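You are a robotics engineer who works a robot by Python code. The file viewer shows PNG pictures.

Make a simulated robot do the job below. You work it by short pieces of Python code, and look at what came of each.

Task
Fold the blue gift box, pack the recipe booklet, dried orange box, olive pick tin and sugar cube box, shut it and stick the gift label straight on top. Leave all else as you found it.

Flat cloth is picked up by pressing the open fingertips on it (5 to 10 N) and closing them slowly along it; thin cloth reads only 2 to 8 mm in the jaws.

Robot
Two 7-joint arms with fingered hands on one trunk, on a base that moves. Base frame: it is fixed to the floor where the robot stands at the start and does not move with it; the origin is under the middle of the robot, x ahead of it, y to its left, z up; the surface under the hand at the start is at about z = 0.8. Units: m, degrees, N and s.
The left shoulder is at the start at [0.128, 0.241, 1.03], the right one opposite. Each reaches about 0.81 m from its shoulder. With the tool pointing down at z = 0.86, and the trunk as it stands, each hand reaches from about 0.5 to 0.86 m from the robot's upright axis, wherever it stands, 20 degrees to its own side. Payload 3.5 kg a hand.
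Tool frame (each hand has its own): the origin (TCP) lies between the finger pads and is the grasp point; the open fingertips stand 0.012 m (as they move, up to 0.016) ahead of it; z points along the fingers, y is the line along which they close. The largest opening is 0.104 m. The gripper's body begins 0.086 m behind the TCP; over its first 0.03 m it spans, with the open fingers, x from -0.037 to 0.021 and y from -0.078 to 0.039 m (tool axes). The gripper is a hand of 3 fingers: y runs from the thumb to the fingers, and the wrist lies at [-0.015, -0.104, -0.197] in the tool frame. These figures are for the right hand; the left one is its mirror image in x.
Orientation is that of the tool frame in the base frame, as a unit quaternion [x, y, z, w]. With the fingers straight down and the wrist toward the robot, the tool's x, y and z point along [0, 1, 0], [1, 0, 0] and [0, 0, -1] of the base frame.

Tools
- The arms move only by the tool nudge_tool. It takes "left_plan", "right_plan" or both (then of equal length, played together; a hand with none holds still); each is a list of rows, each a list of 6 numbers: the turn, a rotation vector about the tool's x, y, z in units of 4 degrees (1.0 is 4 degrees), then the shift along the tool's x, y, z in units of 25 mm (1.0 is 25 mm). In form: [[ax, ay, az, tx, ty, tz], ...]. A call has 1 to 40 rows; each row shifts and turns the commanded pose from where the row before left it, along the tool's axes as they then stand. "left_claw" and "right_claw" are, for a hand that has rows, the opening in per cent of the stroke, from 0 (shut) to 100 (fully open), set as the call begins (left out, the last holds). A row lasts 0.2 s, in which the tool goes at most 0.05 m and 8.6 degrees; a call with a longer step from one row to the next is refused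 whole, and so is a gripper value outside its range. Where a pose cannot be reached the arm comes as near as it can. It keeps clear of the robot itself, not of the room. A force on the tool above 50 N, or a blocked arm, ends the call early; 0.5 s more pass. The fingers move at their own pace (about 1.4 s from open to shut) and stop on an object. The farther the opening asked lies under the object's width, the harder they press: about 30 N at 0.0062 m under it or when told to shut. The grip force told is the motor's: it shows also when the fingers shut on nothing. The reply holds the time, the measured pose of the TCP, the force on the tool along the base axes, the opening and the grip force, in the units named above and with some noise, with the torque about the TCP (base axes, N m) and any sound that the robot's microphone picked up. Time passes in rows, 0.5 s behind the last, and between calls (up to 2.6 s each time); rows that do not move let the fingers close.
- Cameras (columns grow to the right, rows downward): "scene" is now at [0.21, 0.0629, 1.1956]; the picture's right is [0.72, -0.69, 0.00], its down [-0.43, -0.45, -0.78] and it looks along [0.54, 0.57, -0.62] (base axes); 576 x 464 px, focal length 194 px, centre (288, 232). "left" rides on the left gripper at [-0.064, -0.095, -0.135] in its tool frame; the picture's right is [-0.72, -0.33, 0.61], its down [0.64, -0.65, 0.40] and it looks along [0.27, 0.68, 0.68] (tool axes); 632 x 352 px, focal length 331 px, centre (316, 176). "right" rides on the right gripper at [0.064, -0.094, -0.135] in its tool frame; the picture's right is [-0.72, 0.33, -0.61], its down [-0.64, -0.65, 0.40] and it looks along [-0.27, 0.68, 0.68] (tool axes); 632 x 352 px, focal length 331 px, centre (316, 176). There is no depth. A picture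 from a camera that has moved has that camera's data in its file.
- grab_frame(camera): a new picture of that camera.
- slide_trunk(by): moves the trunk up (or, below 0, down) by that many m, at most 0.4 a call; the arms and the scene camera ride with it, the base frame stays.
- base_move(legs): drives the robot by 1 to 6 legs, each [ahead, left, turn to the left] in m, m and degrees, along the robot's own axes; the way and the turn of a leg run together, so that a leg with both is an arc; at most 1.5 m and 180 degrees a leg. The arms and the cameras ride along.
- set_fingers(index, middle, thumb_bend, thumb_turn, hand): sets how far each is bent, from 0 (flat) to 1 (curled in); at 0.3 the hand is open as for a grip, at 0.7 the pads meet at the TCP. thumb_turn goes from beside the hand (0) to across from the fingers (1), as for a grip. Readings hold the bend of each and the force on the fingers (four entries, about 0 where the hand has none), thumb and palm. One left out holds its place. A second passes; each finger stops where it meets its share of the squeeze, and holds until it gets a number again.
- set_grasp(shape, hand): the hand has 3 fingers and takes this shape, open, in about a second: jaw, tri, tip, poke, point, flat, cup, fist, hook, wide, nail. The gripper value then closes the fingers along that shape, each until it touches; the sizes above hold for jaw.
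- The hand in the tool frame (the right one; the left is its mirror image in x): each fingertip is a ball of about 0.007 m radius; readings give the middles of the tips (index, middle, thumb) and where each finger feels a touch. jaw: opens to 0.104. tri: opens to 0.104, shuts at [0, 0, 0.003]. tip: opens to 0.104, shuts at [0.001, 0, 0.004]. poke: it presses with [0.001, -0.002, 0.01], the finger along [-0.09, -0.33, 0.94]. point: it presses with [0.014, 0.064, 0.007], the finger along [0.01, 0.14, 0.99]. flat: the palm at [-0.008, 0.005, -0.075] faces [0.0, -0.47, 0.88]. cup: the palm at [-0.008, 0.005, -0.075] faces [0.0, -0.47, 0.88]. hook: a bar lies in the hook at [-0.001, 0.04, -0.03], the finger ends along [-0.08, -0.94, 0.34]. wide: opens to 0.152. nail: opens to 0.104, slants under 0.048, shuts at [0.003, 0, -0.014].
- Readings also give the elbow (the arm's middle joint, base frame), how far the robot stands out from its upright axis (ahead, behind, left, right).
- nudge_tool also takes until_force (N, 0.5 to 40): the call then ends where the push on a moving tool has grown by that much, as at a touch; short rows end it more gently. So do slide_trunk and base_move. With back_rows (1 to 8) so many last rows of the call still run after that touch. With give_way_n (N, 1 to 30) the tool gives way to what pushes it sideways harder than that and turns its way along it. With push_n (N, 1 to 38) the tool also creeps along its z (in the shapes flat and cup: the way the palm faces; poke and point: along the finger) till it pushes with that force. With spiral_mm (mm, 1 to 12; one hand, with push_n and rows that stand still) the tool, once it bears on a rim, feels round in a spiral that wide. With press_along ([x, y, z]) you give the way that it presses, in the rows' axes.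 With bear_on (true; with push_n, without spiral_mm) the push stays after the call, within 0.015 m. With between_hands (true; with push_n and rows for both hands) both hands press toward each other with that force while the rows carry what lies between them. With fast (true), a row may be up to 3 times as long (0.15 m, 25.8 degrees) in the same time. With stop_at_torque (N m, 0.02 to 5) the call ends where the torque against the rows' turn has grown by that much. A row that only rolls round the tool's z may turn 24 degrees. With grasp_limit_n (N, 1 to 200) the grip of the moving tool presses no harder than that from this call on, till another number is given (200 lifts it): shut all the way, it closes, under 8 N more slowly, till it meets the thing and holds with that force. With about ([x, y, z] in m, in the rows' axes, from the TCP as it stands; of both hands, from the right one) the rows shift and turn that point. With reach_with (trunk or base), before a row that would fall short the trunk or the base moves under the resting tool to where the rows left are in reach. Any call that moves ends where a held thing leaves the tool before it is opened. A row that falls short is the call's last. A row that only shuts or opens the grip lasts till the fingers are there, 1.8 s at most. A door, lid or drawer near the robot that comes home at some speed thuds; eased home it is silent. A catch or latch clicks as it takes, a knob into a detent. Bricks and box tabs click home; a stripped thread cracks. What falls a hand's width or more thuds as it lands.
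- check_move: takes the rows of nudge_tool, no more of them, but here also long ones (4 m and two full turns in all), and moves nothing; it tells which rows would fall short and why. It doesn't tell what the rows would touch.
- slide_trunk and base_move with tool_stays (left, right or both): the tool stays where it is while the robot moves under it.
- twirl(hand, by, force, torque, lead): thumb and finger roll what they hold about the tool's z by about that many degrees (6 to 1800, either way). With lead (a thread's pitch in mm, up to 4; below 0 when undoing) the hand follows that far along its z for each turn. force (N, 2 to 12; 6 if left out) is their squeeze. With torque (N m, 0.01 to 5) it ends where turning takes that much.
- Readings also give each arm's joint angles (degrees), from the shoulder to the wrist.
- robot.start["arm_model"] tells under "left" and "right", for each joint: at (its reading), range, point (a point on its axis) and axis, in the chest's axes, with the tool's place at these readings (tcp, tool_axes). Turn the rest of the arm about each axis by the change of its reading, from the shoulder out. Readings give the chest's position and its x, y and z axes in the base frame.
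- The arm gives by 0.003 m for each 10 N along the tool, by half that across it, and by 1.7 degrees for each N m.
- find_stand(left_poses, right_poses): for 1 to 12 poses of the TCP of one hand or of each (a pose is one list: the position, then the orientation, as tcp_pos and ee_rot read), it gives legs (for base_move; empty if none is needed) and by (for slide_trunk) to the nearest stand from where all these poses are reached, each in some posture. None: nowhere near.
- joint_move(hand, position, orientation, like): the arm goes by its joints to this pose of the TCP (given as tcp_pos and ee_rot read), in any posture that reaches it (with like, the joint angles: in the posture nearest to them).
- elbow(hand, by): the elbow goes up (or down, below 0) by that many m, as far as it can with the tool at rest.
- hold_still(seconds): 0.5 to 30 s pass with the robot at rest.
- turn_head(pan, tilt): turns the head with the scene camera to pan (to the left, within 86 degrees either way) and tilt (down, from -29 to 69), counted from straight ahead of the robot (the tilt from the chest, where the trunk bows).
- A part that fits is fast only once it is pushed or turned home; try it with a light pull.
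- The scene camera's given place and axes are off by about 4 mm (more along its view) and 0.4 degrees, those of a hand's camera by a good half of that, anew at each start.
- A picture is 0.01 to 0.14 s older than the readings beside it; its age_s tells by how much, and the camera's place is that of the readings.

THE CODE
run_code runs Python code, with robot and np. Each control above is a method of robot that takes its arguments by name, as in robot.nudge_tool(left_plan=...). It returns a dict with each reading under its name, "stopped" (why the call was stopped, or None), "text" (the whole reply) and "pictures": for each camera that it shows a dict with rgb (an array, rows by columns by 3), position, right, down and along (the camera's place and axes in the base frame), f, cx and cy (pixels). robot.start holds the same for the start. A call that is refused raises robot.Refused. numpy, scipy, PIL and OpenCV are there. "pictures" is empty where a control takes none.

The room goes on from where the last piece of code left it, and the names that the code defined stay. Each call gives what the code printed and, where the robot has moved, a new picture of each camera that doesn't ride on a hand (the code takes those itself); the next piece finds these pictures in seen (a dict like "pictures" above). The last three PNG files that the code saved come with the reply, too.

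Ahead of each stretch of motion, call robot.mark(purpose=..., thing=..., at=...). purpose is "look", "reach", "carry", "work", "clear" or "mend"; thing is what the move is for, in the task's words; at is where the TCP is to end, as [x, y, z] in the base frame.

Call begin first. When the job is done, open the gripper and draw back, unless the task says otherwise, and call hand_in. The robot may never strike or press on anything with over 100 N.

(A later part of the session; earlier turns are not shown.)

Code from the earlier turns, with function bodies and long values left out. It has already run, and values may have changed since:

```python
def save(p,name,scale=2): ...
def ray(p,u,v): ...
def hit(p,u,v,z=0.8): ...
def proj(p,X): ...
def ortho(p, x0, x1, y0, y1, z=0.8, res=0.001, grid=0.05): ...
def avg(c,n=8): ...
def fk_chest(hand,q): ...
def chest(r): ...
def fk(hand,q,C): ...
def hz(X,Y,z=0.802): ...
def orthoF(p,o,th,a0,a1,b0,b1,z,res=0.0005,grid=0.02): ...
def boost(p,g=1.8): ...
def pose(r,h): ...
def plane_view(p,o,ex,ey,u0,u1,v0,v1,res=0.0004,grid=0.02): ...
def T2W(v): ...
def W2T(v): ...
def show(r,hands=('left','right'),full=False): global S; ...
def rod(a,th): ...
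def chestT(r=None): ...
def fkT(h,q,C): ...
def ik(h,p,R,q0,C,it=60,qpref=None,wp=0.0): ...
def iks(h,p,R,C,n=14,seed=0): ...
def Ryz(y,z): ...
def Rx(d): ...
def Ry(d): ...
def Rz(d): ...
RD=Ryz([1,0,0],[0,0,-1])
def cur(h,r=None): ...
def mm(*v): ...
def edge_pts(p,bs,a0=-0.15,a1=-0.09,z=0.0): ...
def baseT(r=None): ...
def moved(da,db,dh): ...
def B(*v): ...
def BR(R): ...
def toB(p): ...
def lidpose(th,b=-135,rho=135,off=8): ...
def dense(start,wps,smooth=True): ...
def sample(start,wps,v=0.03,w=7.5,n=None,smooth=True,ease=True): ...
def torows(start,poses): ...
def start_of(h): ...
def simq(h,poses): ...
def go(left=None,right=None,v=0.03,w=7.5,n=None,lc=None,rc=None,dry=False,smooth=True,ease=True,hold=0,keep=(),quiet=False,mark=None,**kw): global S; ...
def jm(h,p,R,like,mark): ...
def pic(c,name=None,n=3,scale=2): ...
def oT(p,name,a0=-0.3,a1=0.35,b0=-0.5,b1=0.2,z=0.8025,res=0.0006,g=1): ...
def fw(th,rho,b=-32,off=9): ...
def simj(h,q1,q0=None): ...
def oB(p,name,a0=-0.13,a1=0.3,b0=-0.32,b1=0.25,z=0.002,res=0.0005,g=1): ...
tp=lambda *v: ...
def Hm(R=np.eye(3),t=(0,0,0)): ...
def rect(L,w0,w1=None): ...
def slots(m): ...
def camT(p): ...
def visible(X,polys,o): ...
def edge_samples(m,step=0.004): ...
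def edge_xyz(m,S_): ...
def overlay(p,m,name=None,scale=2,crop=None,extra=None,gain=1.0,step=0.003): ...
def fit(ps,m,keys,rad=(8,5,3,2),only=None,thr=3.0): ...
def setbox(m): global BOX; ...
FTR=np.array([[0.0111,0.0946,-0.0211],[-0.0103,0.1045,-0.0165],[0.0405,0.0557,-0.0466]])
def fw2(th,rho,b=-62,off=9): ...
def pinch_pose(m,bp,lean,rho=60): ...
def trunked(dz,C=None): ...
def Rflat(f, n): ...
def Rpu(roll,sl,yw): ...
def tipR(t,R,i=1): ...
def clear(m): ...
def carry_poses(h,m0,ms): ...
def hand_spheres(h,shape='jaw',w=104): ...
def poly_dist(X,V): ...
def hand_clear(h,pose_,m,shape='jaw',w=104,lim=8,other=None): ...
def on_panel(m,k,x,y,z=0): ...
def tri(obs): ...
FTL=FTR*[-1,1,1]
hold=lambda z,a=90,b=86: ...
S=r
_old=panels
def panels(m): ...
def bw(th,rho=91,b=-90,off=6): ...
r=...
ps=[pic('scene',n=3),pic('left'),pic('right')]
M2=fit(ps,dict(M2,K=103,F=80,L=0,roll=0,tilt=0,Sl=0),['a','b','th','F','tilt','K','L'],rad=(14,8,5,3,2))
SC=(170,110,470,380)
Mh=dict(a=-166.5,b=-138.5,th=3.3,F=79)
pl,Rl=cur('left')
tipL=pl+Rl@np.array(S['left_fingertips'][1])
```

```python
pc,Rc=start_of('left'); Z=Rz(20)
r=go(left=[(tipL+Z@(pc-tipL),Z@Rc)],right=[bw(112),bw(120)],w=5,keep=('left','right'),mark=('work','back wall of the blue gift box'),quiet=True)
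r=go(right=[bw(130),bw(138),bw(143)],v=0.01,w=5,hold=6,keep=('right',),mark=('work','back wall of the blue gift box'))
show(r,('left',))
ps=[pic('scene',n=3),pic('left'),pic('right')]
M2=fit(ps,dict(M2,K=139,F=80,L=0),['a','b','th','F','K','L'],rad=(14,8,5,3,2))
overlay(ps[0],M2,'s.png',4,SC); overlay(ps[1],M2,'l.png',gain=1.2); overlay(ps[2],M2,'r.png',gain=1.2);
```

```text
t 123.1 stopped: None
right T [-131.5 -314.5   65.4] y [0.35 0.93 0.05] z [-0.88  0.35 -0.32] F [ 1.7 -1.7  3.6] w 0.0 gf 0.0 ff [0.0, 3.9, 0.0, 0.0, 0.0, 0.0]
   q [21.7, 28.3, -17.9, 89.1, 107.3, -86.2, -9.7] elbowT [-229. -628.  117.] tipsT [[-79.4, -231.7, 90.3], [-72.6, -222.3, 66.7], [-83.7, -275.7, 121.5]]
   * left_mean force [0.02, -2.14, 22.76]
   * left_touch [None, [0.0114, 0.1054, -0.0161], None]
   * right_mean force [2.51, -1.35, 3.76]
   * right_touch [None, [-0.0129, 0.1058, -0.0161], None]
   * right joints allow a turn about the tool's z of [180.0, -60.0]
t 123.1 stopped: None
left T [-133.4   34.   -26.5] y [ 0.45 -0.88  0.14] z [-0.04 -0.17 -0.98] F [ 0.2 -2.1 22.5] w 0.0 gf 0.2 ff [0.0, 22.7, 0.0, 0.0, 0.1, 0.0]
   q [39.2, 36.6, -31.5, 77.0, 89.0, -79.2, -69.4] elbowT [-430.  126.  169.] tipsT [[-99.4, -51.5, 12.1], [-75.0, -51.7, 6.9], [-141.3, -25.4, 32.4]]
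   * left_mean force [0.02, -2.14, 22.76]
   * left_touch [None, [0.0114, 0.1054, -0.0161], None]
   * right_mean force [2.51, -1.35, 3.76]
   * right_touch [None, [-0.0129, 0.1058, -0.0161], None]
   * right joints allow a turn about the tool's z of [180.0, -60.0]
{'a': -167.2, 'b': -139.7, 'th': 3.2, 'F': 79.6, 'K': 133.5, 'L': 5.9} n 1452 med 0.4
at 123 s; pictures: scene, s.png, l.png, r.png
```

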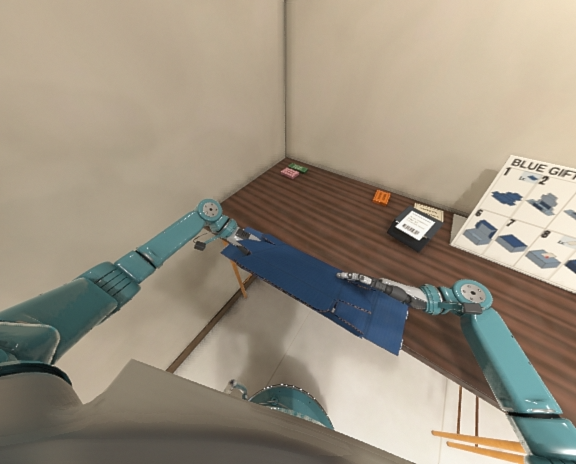

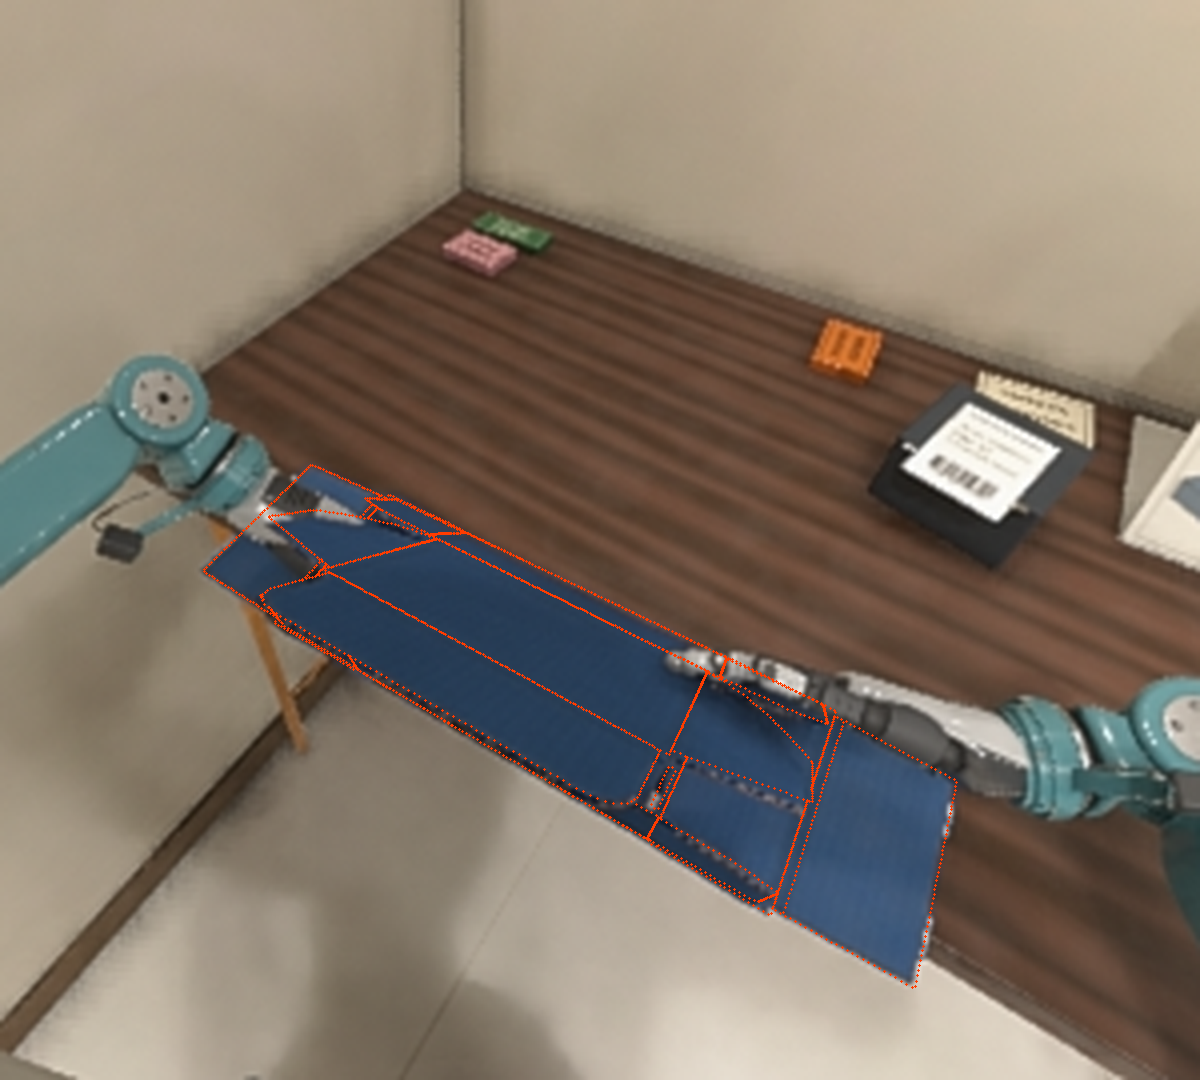

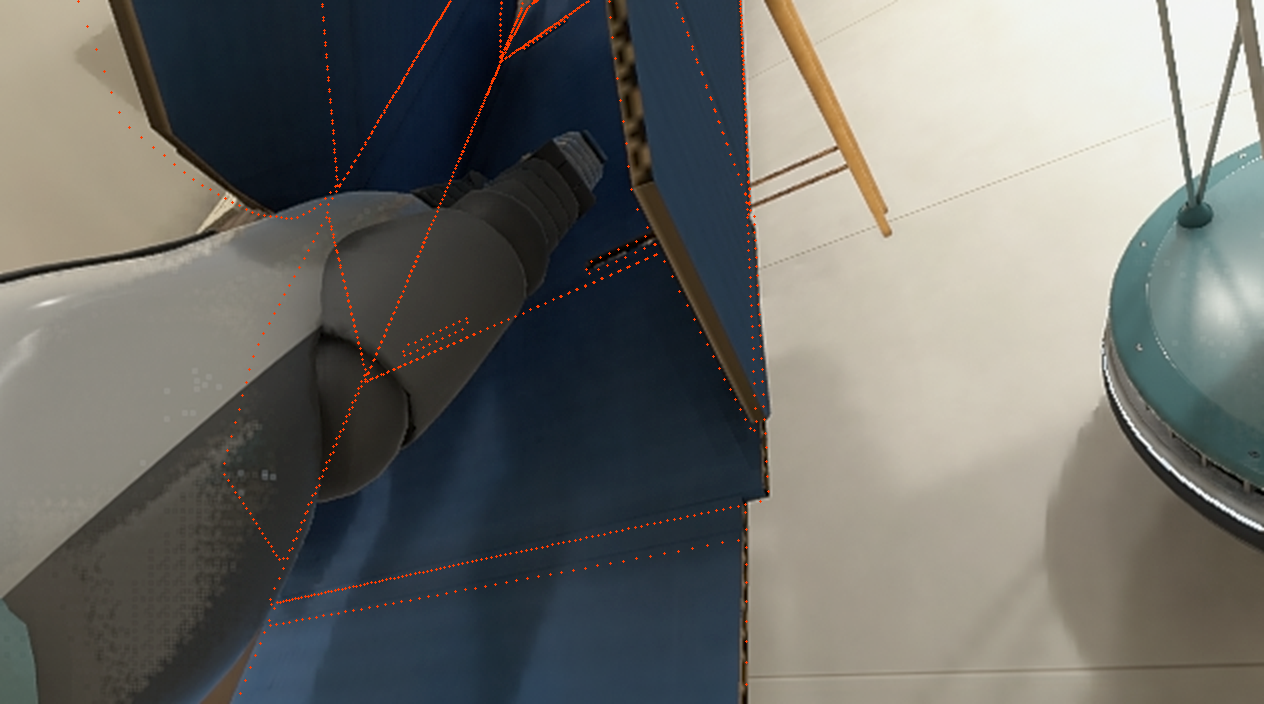

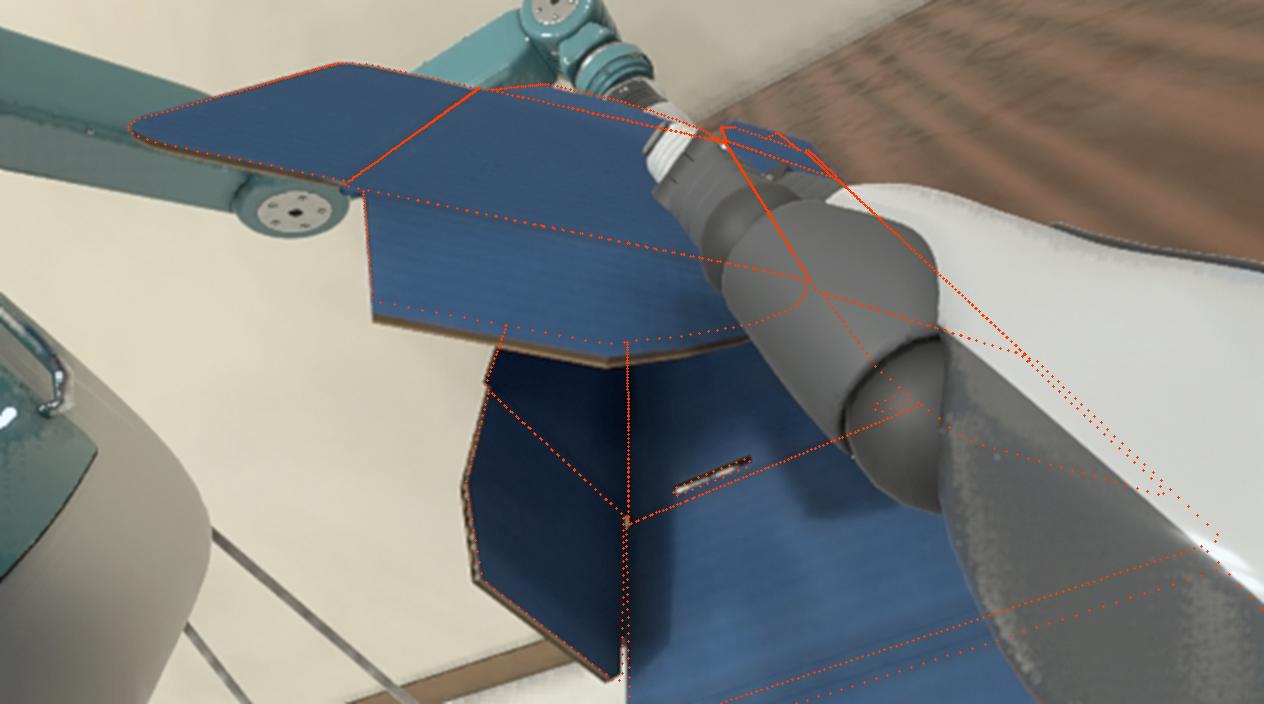

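```python
r=go(right=[bw(149,89)],n=2,hold=8,keep=('right',),mark=('work','back wall of the blue gift box'))
out=bw(58); 
r=go(right=[bw(135),bw(115),bw(95),bw(75),bw(62),(out[0]+mm(0,-70,8),out[1])],v=0.022,w=7,mark=('clear','back wall of the blue gift box'))
ps=[pic('scene',n=3),pic('left'),pic('right')]
M=fit(ps,dict(Mh,K=72,F=79,L=0),['a','b','th','F','K','L'],rad=(14,8,5,3,2)); setbox(M)
overlay(ps[0],M,'s.png',4,SC); overlay(ps[2],M,'r.png',gain=1.2);
```

```text
t 125.4 stopped: None
right T [-133.9 -314.4   58.8] y [0.35 0.93 0.07] z [-0.87  0.36 -0.33] F [4.3 1.1 8.4] w 0.0 gf 0.2 ff [0.1, 9.1, 0.1, 0.0, 0.0, 0.1]
   q [20.8, 27.9, -17.7, 88.6, 107.3, -85.8, -11.7] elbowT [-229. -629.  115.] tipsT [[-81.8, -232.3, 85.7], [-74.8, -222.7, 64.3], [-86.5, -276.9, 116.0]]
   * left_mean force [0.03, -1.44, 23.04]
   * left_touch [None, [0.0111, 0.1057, -0.0169], None]
   * right_mean force [3.44, 0.02, 7.8]
   * right_touch [None, [-0.0128, 0.105, -0.0169], None]
   * right joints allow a turn about the tool's z of [180.0, -60.0]
t 129.7 stopped: None
right T [  33.8 -362.   157. ] y [ 0.14  0.83 -0.54] z [-0.41  0.54  0.73] F [-0.5  0.1 -0.5] w 0.0 gf 0.1 ff [0.0, 0.0, 0.1, 0.0, 0.1, 0.0]
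   q [34.0, 28.3, -15.2, 55.7, 137.3, -92.4, 53.1] elbowT [-175. -614.  141.] tipsT [[68.7, -293.4, 91.7], [48.5, -285.6, 80.4], [97.0, -336.0, 109.5]]
   * left_touch [None, [0.011, 0.1054, -0.0163], None]
   * right joints allow a turn about the tool's z of [30.0, -100.0]
{'a': -167.4, 'b': -137.0, 'th': 3.3, 'F': 67.8, 'K': 72.1, 'L': -0.7} n 1966 med 0.19
at 130 s; pictures: scene, s.png, r.png
```

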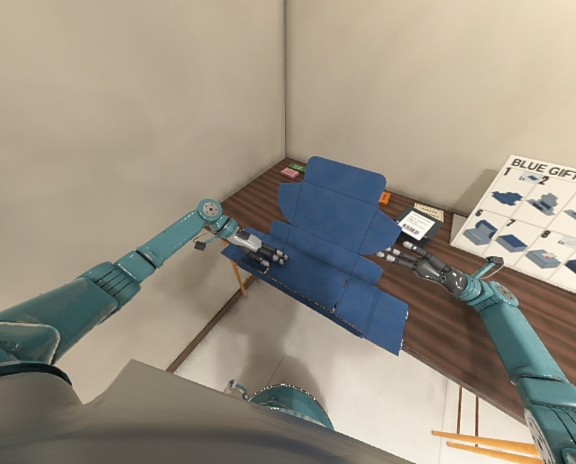

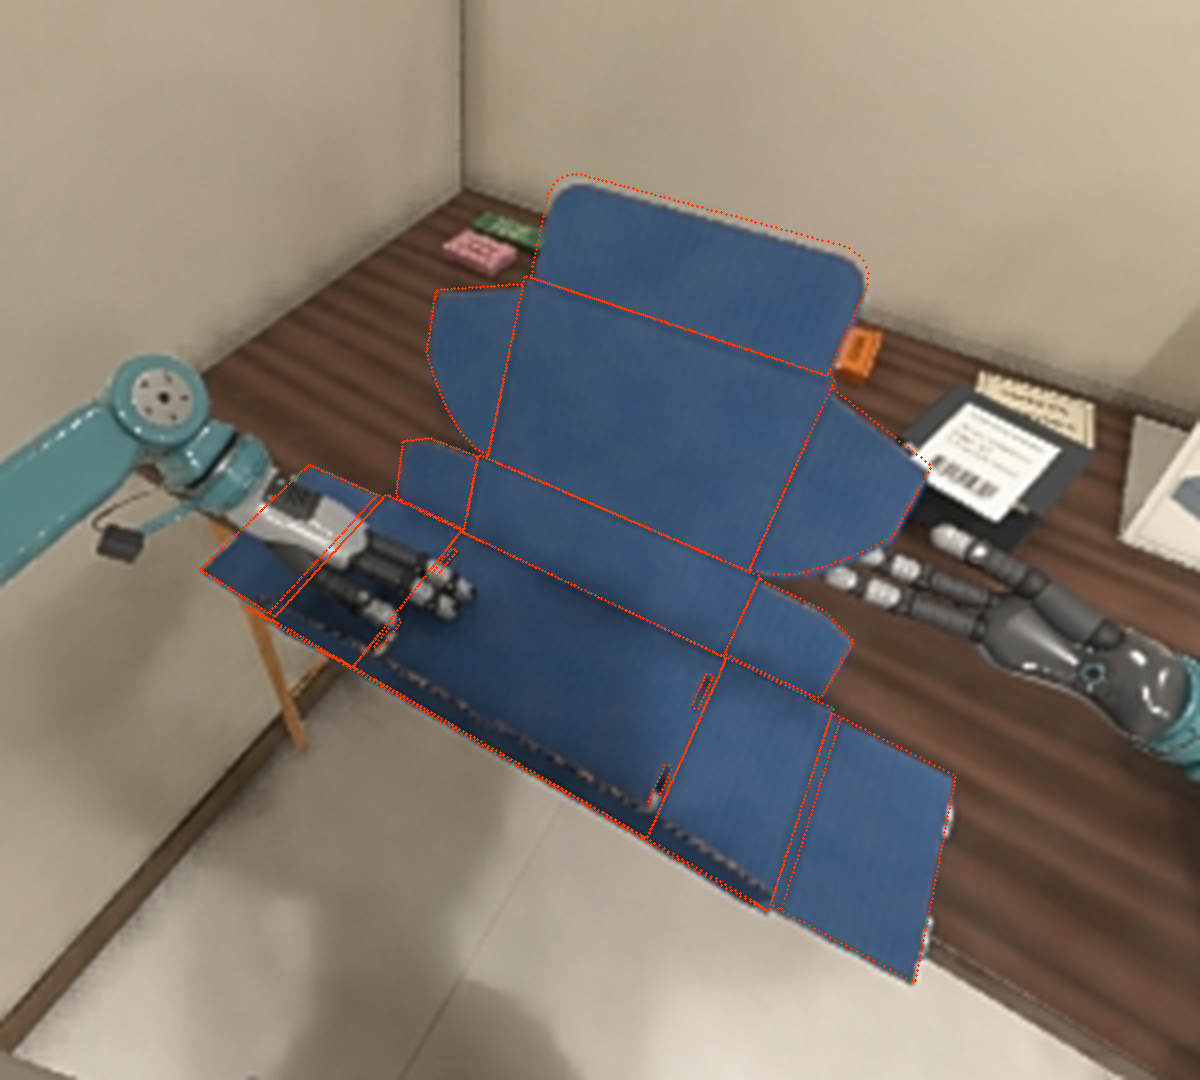

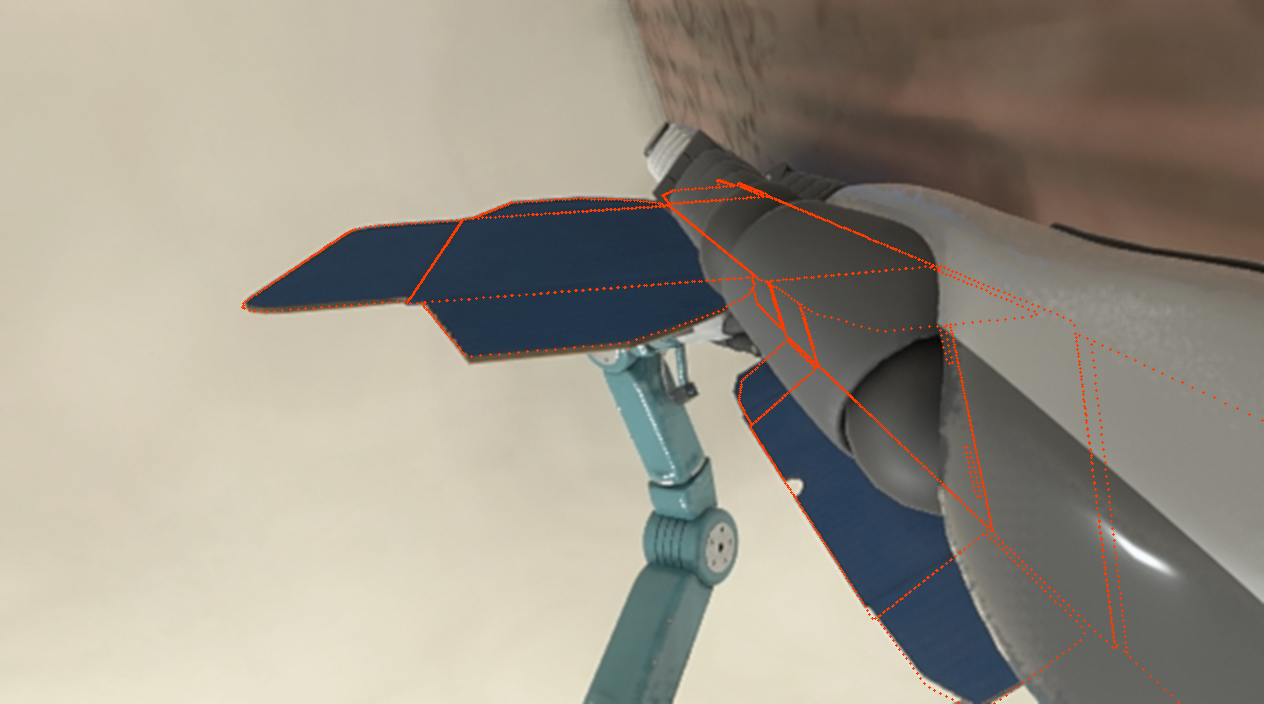

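```python
M=dict(M,F=79,L=0); setbox(M)
def push_pose(h,m,k,x,y,R,ref,shape='flat',w=0,pen=0,side=-1):
    N,X,r=hand_spheres(h,shape,w); V=panels(m)[0][k]; Wr=(X-ref)@R.T
    for d in np.arange(70,-5,-0.5):
        t=on_panel(m,k,x,y,side*d)
        if (poly_dist(t+Wr,V)-r-0.001).min()<=0: break
    return on_panel(m,k,x,y,side*(d-pen))-R@ref,R
def on_panel(m,k,x,y,z=0): return (panels(m)[1][k]@np.array([x,y,z,1.]))[:3]/1000
print(toB(on_panel(M,'Ir',0,-57)),toB(on_panel(M,'Ir',60,-57)))
def iw(th):
    x=np.interp(th,[0,30,60,90,150],[68,58,52,52,54]); a=np.interp(th,[0,15,60],[18,18,48]); sl=np.interp(th,[0,40,100,150],[0,0,10,16])
    return push_pose('right',dict(M,Ir=th),'Ir',x,a-77,BR(Rpu(92,sl,22)),FTR[1],pen=1.5)
RHL=BR(Ry(5)@Rz(-88)@Ry(23-28)@RD)
hl=lambda z:(B(88,-160,z)-RHL@FTL[1],RHL)
for th in [0,10,20,40,60,90,120,140,150]:
    po=iw(th); print(th,np.round(toB(po[0]+po[1]@FTR[1])),hand_clear('right',po,dict(M,Ir=th),'flat',lim=9,other=('left',hl(3),'flat',0)),{k:v for k,v in hand_clear('left',hl(3),dict(M,Ir=th),'flat',lim=6).items() if 'table' not in k and '-Sr' not in k})
tR=lambda a,b,z,R:(B(a,b,z)-R@FTR[1],R)
R0=iw(0)[1]; t0=toB(iw(0)[0]+R0@FTR[1])
Rw=[tR(195,-265,90,BR(Rpu(50,9,4))),tR(80,-345,70,BR(Rpu(85,6,16))),tR(-8,-345,8,R0),tR(4,-315,t0[2]-7,R0),tR(t0[0],t0[1],t0[2]-7,R0)]
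for po in sample(cur('right'),Rw,0.02): 
    c=hand_clear('right',po,M,'flat',lim=8)
    if c: print(np.round(toB(po[0]+po[1]@FTR[1])),c)
pl,Rl=cur('left')
Lw=[(pl+mm(0,0,25),Rl),(B(90,0,45)-RHL@FTL[1],Rz(6)@RHL),hl(32)]
for po in sample(cur('left'),Lw,0.02)[2:]:
    c=hand_clear('left',po,M,'flat',lim=8)
    if c: print('L',np.round(toB(po[0]+po[1]@FTL[1])),c)
go(left=Lw,right=Rw,dry=True)
go(right=Rw+[iw(t) for t in [0,20,40,60,90,120,150]],dry=True,v=0.045)
```

```text
[  20.  -205.5    1. ] [  20.  -265.5    1. ]
0 [  18. -274.  -26.] {'index-Ir': 6, 'indextip-Ir': -2, 'middle-table': 8, 'middletip-table': 8, 'wrist-table': -1} {}
10 [  18. -274.  -12.] {'index-Ir': 7, 'indextip-Ir': -2, 'middle-table': 8, 'middletip-table': 8, 'wrist-table': -1} {}
20 [  21. -271.    1.] {'index-Ir': 8, 'indextip-Ir': -2, 'middle-table': 5, 'middletip-table': 5, 'palm-table': 8, 'wrist-table': -5} {}
40 [  35. -259.   27.] {'indextip-Ir': -2, 'middletip-Ir': 8, 'ring-table': 6, 'wrist-table': -8} {}
60 [  48. -239.   44.] {'indextip-Ir': -2, 'middletip-Ir': 2} {}
90 [  48. -210.   58.] {'indextip-Ir': 4, 'middletip-Ir': -2} {}
120 [  48. -181.   56.] {'middletip-Ir': -2} {}
140 [  48. -164.   47.] {'middletip-Ir': -2} {}
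150 [  48. -157.   40.] {'middletip-Ir': -1} {'middle-Ir': 6}
[   9. -301.  -34.] {'wrist-table': 6}
[  15. -282.  -34.] {'indextip-Ir': 8, 'wrist-table': 1}
[  18. -274.  -34.] {'indextip-Ir': 5, 'wrist-table': -1}
left model: err 0.0000 q [ 50.  13. -49.  81.  76. -82. -56.] elbow [-331.   34.  163.] wrist [-72. -67. 195.]
right model: err 0.0000 q [-17.  26.  10.  82. 120. -90. -30.] elbow [-395. -692.  119.] wrist [-162. -684.  -35.]
CHECK 19 rows: every row is in reach
left fingertips at the last pose, as now bent (base frame): [[0.233, 0.224, 0.84], [0.256, 0.218, 0.833], [0.2, 0.261, 0.861]]
right fingertips at the last pose, as now bent (base frame): [[0.198, 0.085, 0.791], [0.202, 0.096, 0.769], [0.185, 0.041, 0.819]]
right model: err 0.0000 q [-15.  32.  -1. 121.  97. -64.  13.] elbow [-368. -710.  129.] wrist [-135. -555.  119.]
CHECK 19 rows: every row is in reach
right fingertips at the last pose, as now bent (base frame): [[0.213, 0.212, 0.866], [0.218, 0.216, 0.842], [0.2, 0.178, 0.906]]
at 130 s; pictures: scene
```

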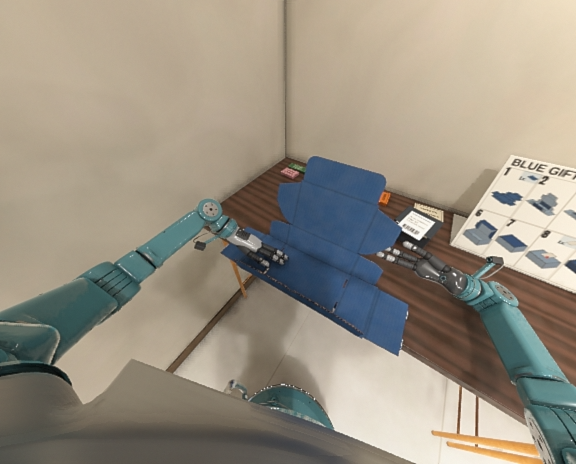

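```python
def iw(th,pen=1.5):
    x=np.interp(th,[0,30,60,90,150],[68,58,52,52,54]); a=np.interp(th,[0,20,60],[16,16,48]); sl=np.interp(th,[0,30,100,150],[0,0,10,16]); yw=np.interp(th,[0,60,150],[33,33,22])
    return push_pose('right',dict(M,Ir=th),'Ir',x,a-77,BR(Rpu(92,sl,yw)),FTR[1],pen=pen)
for th in [0,10,20,40,60,90,120,150]:
    po=iw(th); print(th,np.round(toB(po[0]+po[1]@FTR[1])),hand_clear('right',po,dict(M,Ir=th),'flat',lim=9))
R0=iw(0)[1]; t0=toB(iw(0)[0]+R0@FTR[1])
Rw=[tR(195,-265,90,BR(Rpu(50,9,4))),tR(80,-340,70,BR(Rpu(85,6,22))),tR(-12,-340,8,R0),tR(-2,-310,t0[2]-7,R0),tR(t0[0],t0[1],t0[2]-7,R0)]
r=go(left=Lw,right=Rw,v=0.032,mark=('reach','right side wall of the blue gift box'))
ps=[pic('scene',n=3),pic('left'),pic('right')]
M=fit(ps,M,['a','b','th','K'],rad=(8,5,3,2)); setbox(M)
overlay(ps[0],M,'s.png',4,(200,130,500,420)); overlay(ps[1],M,'l.png',gain=1.2); overlay(ps[2],M,'r.png',gain=1.2);
```

```text
0 [  16. -274.  -26.] {'index-Ir': 5, 'indextip-Ir': -2}
10 [  16. -274.  -12.] {'index-Ir': 6, 'indextip-Ir': -2}
20 [  16. -271.    1.] {'index-Ir': 7, 'indextip-Ir': -2}
40 [  32. -260.   25.] {'index-Ir': 8, 'indextip-Ir': -2}
60 [  48. -241.   44.] {'index-Ir': 9, 'indextip-Ir': -2, 'middletip-Ir': 4}
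90 [  48. -210.   58.] {'indextip-Ir': 3, 'middletip-Ir': -2}
120 [  48. -181.   56.] {'middletip-Ir': -2}
150 [  48. -157.   40.] {'middletip-Ir': -1}
t 134.3 stopped: None
left T [ -91.4 -189.7    6.5] y [ 0.1  -0.99  0.08] z [-0.08 -0.09 -0.99] F [-0.6  0.3 -0.3] w 0.0 gf 0.0 ff [0.1, 0.0, 0.0, 0.0, 0.1, 0.0]
   q [50.0, 12.3, -48.4, 81.1, 75.2, -82.9, -56.2] elbowT [-329.   33.  158.] tipsT [[-91.2, -284.0, 39.1], [-69.2, -291.6, 32.9], [-121.5, -245.9, 61.2]]
right T [-233.6 -451.3  -23.5] y [0.84 0.53 0.02] z [-0.53  0.84 -0.04] F [-0.5  0.6 -1. ] w 0.0 gf 0.1 ff [0.1, 0.1, 0.1, 0.1, 0.0, 0.1]
   q [-25.0, 15.6, 18.0, 90.4, 116.5, -84.8, -29.2] elbowT [-455. -661.  120.] tipsT [[-138.8, -420.1, -8.5], [-132.0, -411.8, -30.6], [-162.9, -459.6, 19.5]]
   * left joints allow a turn about the tool's z of [110.0, -140.0]
   * right joints allow a turn about the tool's z of [220.0, -70.0]
{'a': -172.0, 'b': -128.0, 'th': 3.9, 'K': 74.1} n 2135 med 0.44
at 134 s; pictures: scene, s.png, l.png, r.png
```

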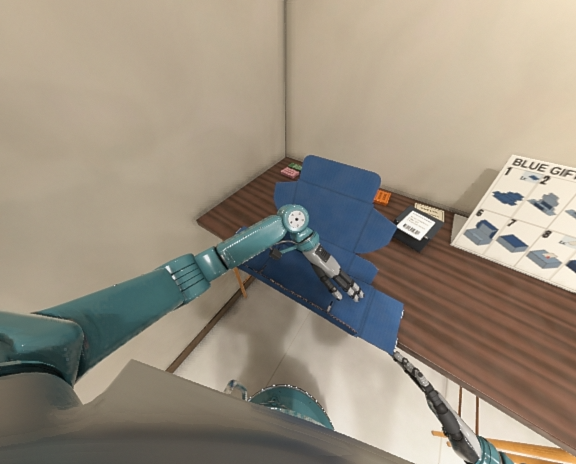

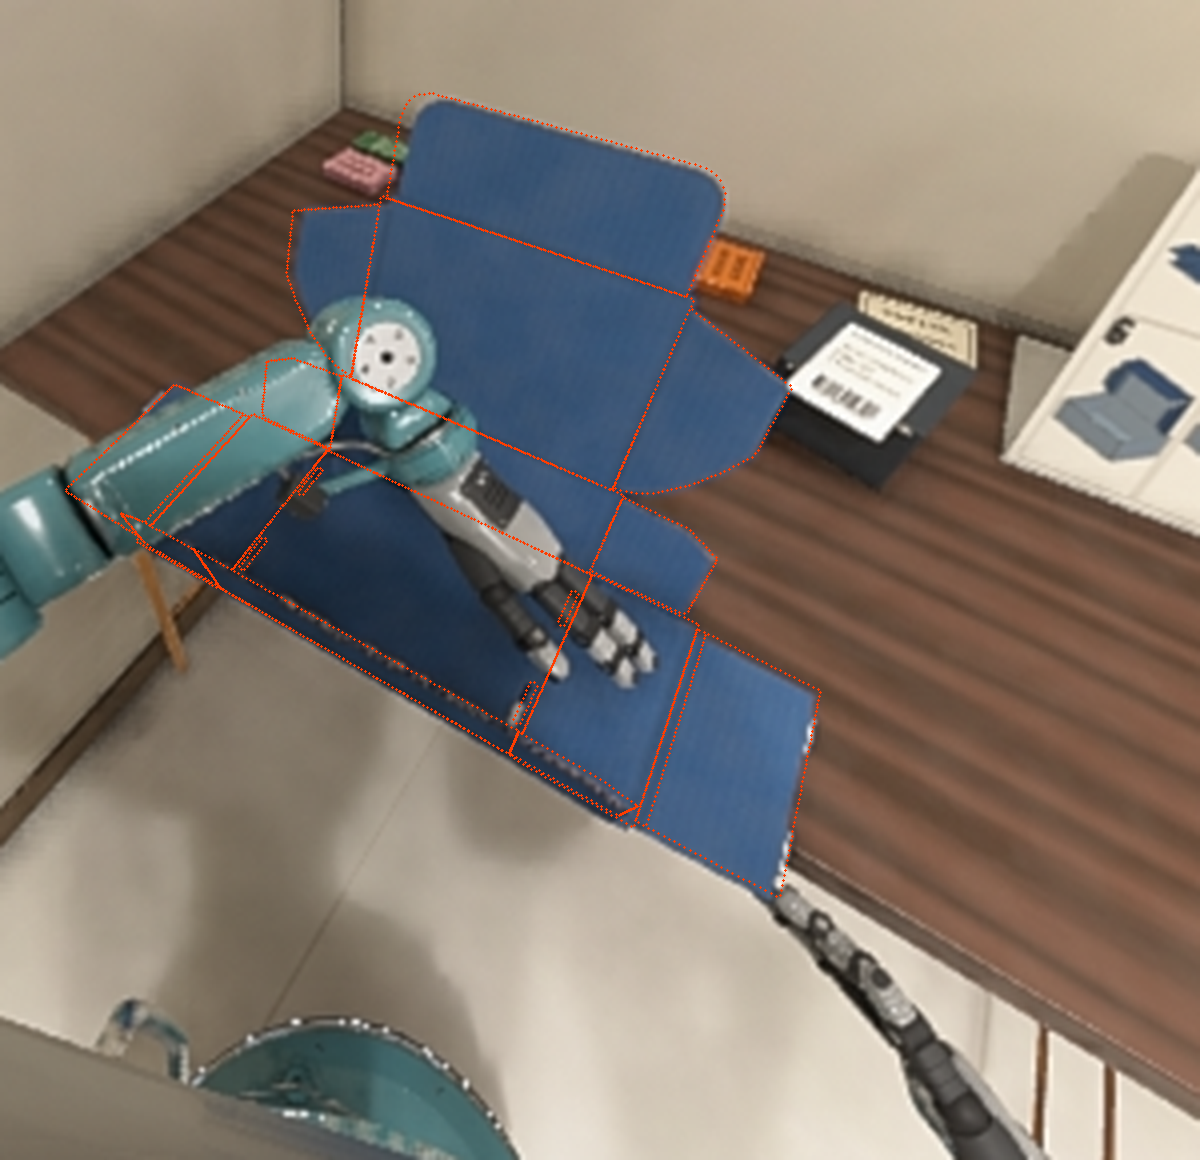

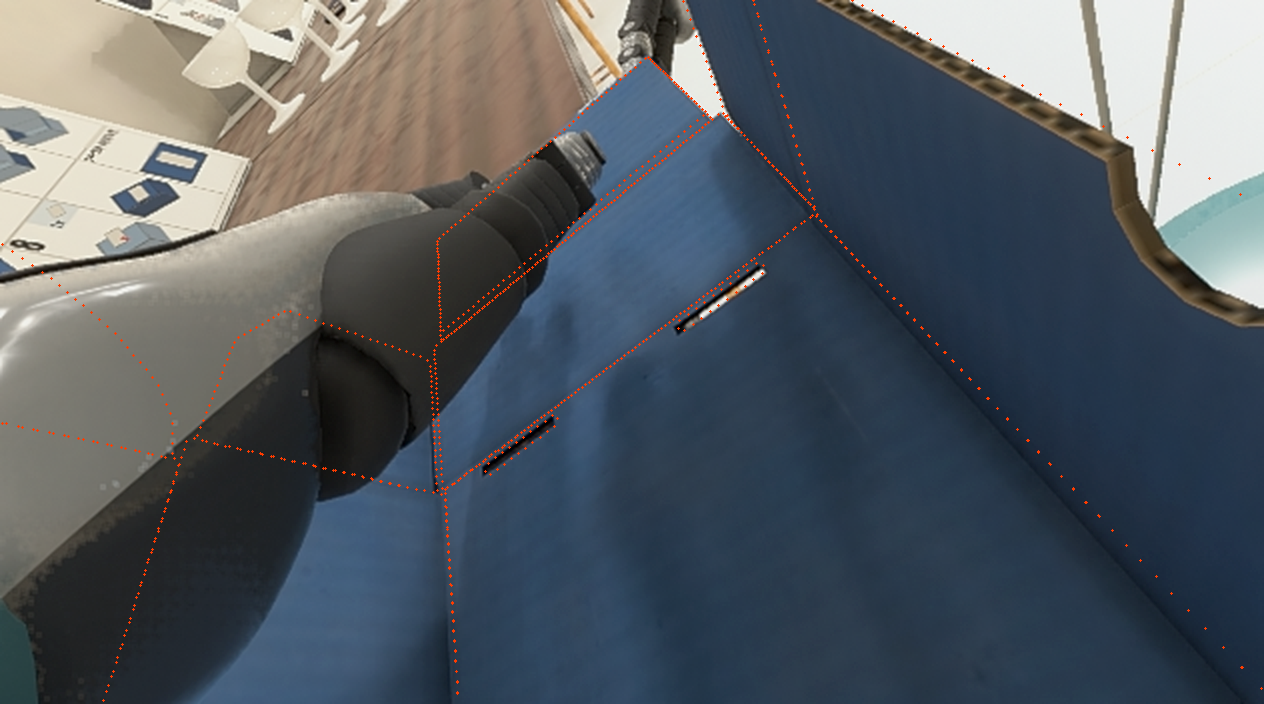

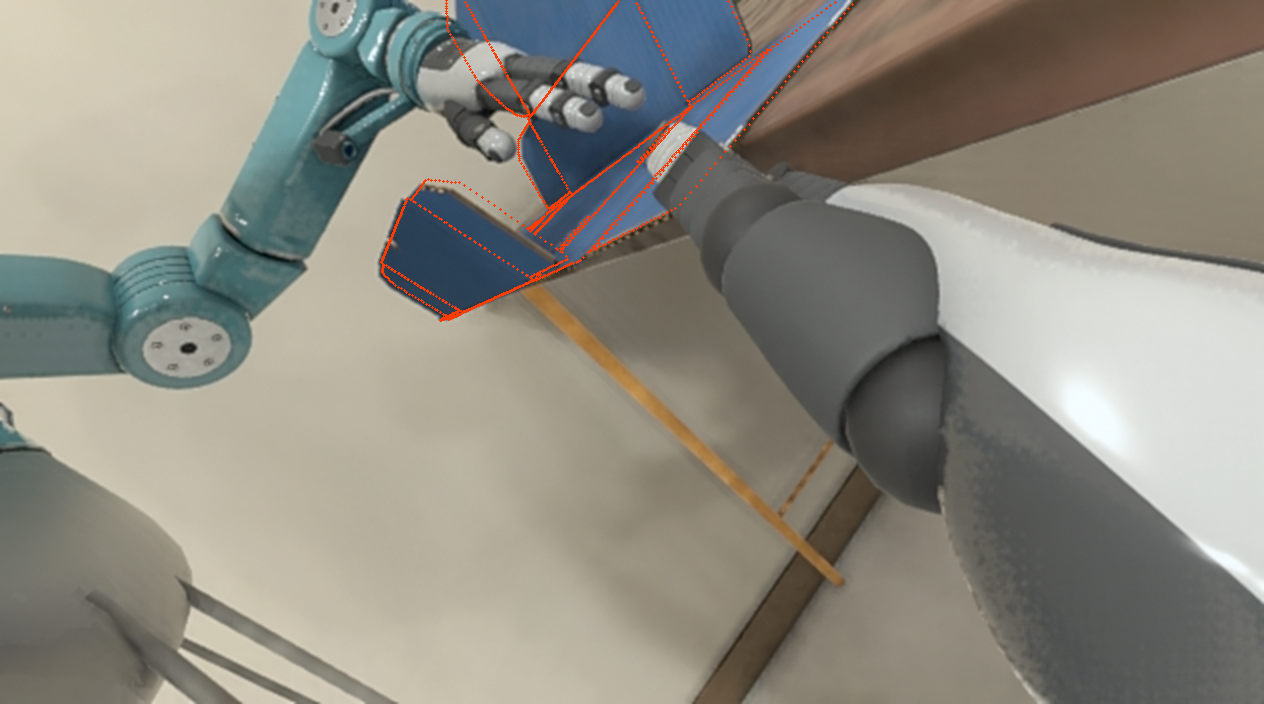

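```python
import inspect
ps=[pic('scene',n=3),pic('left'),pic('right')]
print(M)
M2=fit(ps,dict(M),['a','b','th'])
print(M2)
overlay(ps[0],M2,'s.png',4,(200,130,500,420))
overlay(ps[1],M2,'l.png',2)
overlay(ps[2],M2,'r.png',2)
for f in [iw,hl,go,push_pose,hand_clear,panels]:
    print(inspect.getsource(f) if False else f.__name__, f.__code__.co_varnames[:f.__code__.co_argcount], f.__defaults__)
```

```text
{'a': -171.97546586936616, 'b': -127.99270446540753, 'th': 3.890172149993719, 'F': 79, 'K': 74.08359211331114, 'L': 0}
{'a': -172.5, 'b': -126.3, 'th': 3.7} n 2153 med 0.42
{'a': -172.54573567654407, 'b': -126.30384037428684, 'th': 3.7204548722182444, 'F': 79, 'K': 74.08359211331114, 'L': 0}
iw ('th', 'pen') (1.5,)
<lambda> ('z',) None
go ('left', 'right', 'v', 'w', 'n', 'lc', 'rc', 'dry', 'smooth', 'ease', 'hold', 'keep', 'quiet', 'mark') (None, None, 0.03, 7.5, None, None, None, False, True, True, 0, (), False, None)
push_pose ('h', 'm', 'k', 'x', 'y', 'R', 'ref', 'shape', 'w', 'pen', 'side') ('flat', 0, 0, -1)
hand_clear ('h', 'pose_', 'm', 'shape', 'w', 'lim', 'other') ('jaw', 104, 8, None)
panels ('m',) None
at 134 s; pictures: s.png, l.png, r.png
```

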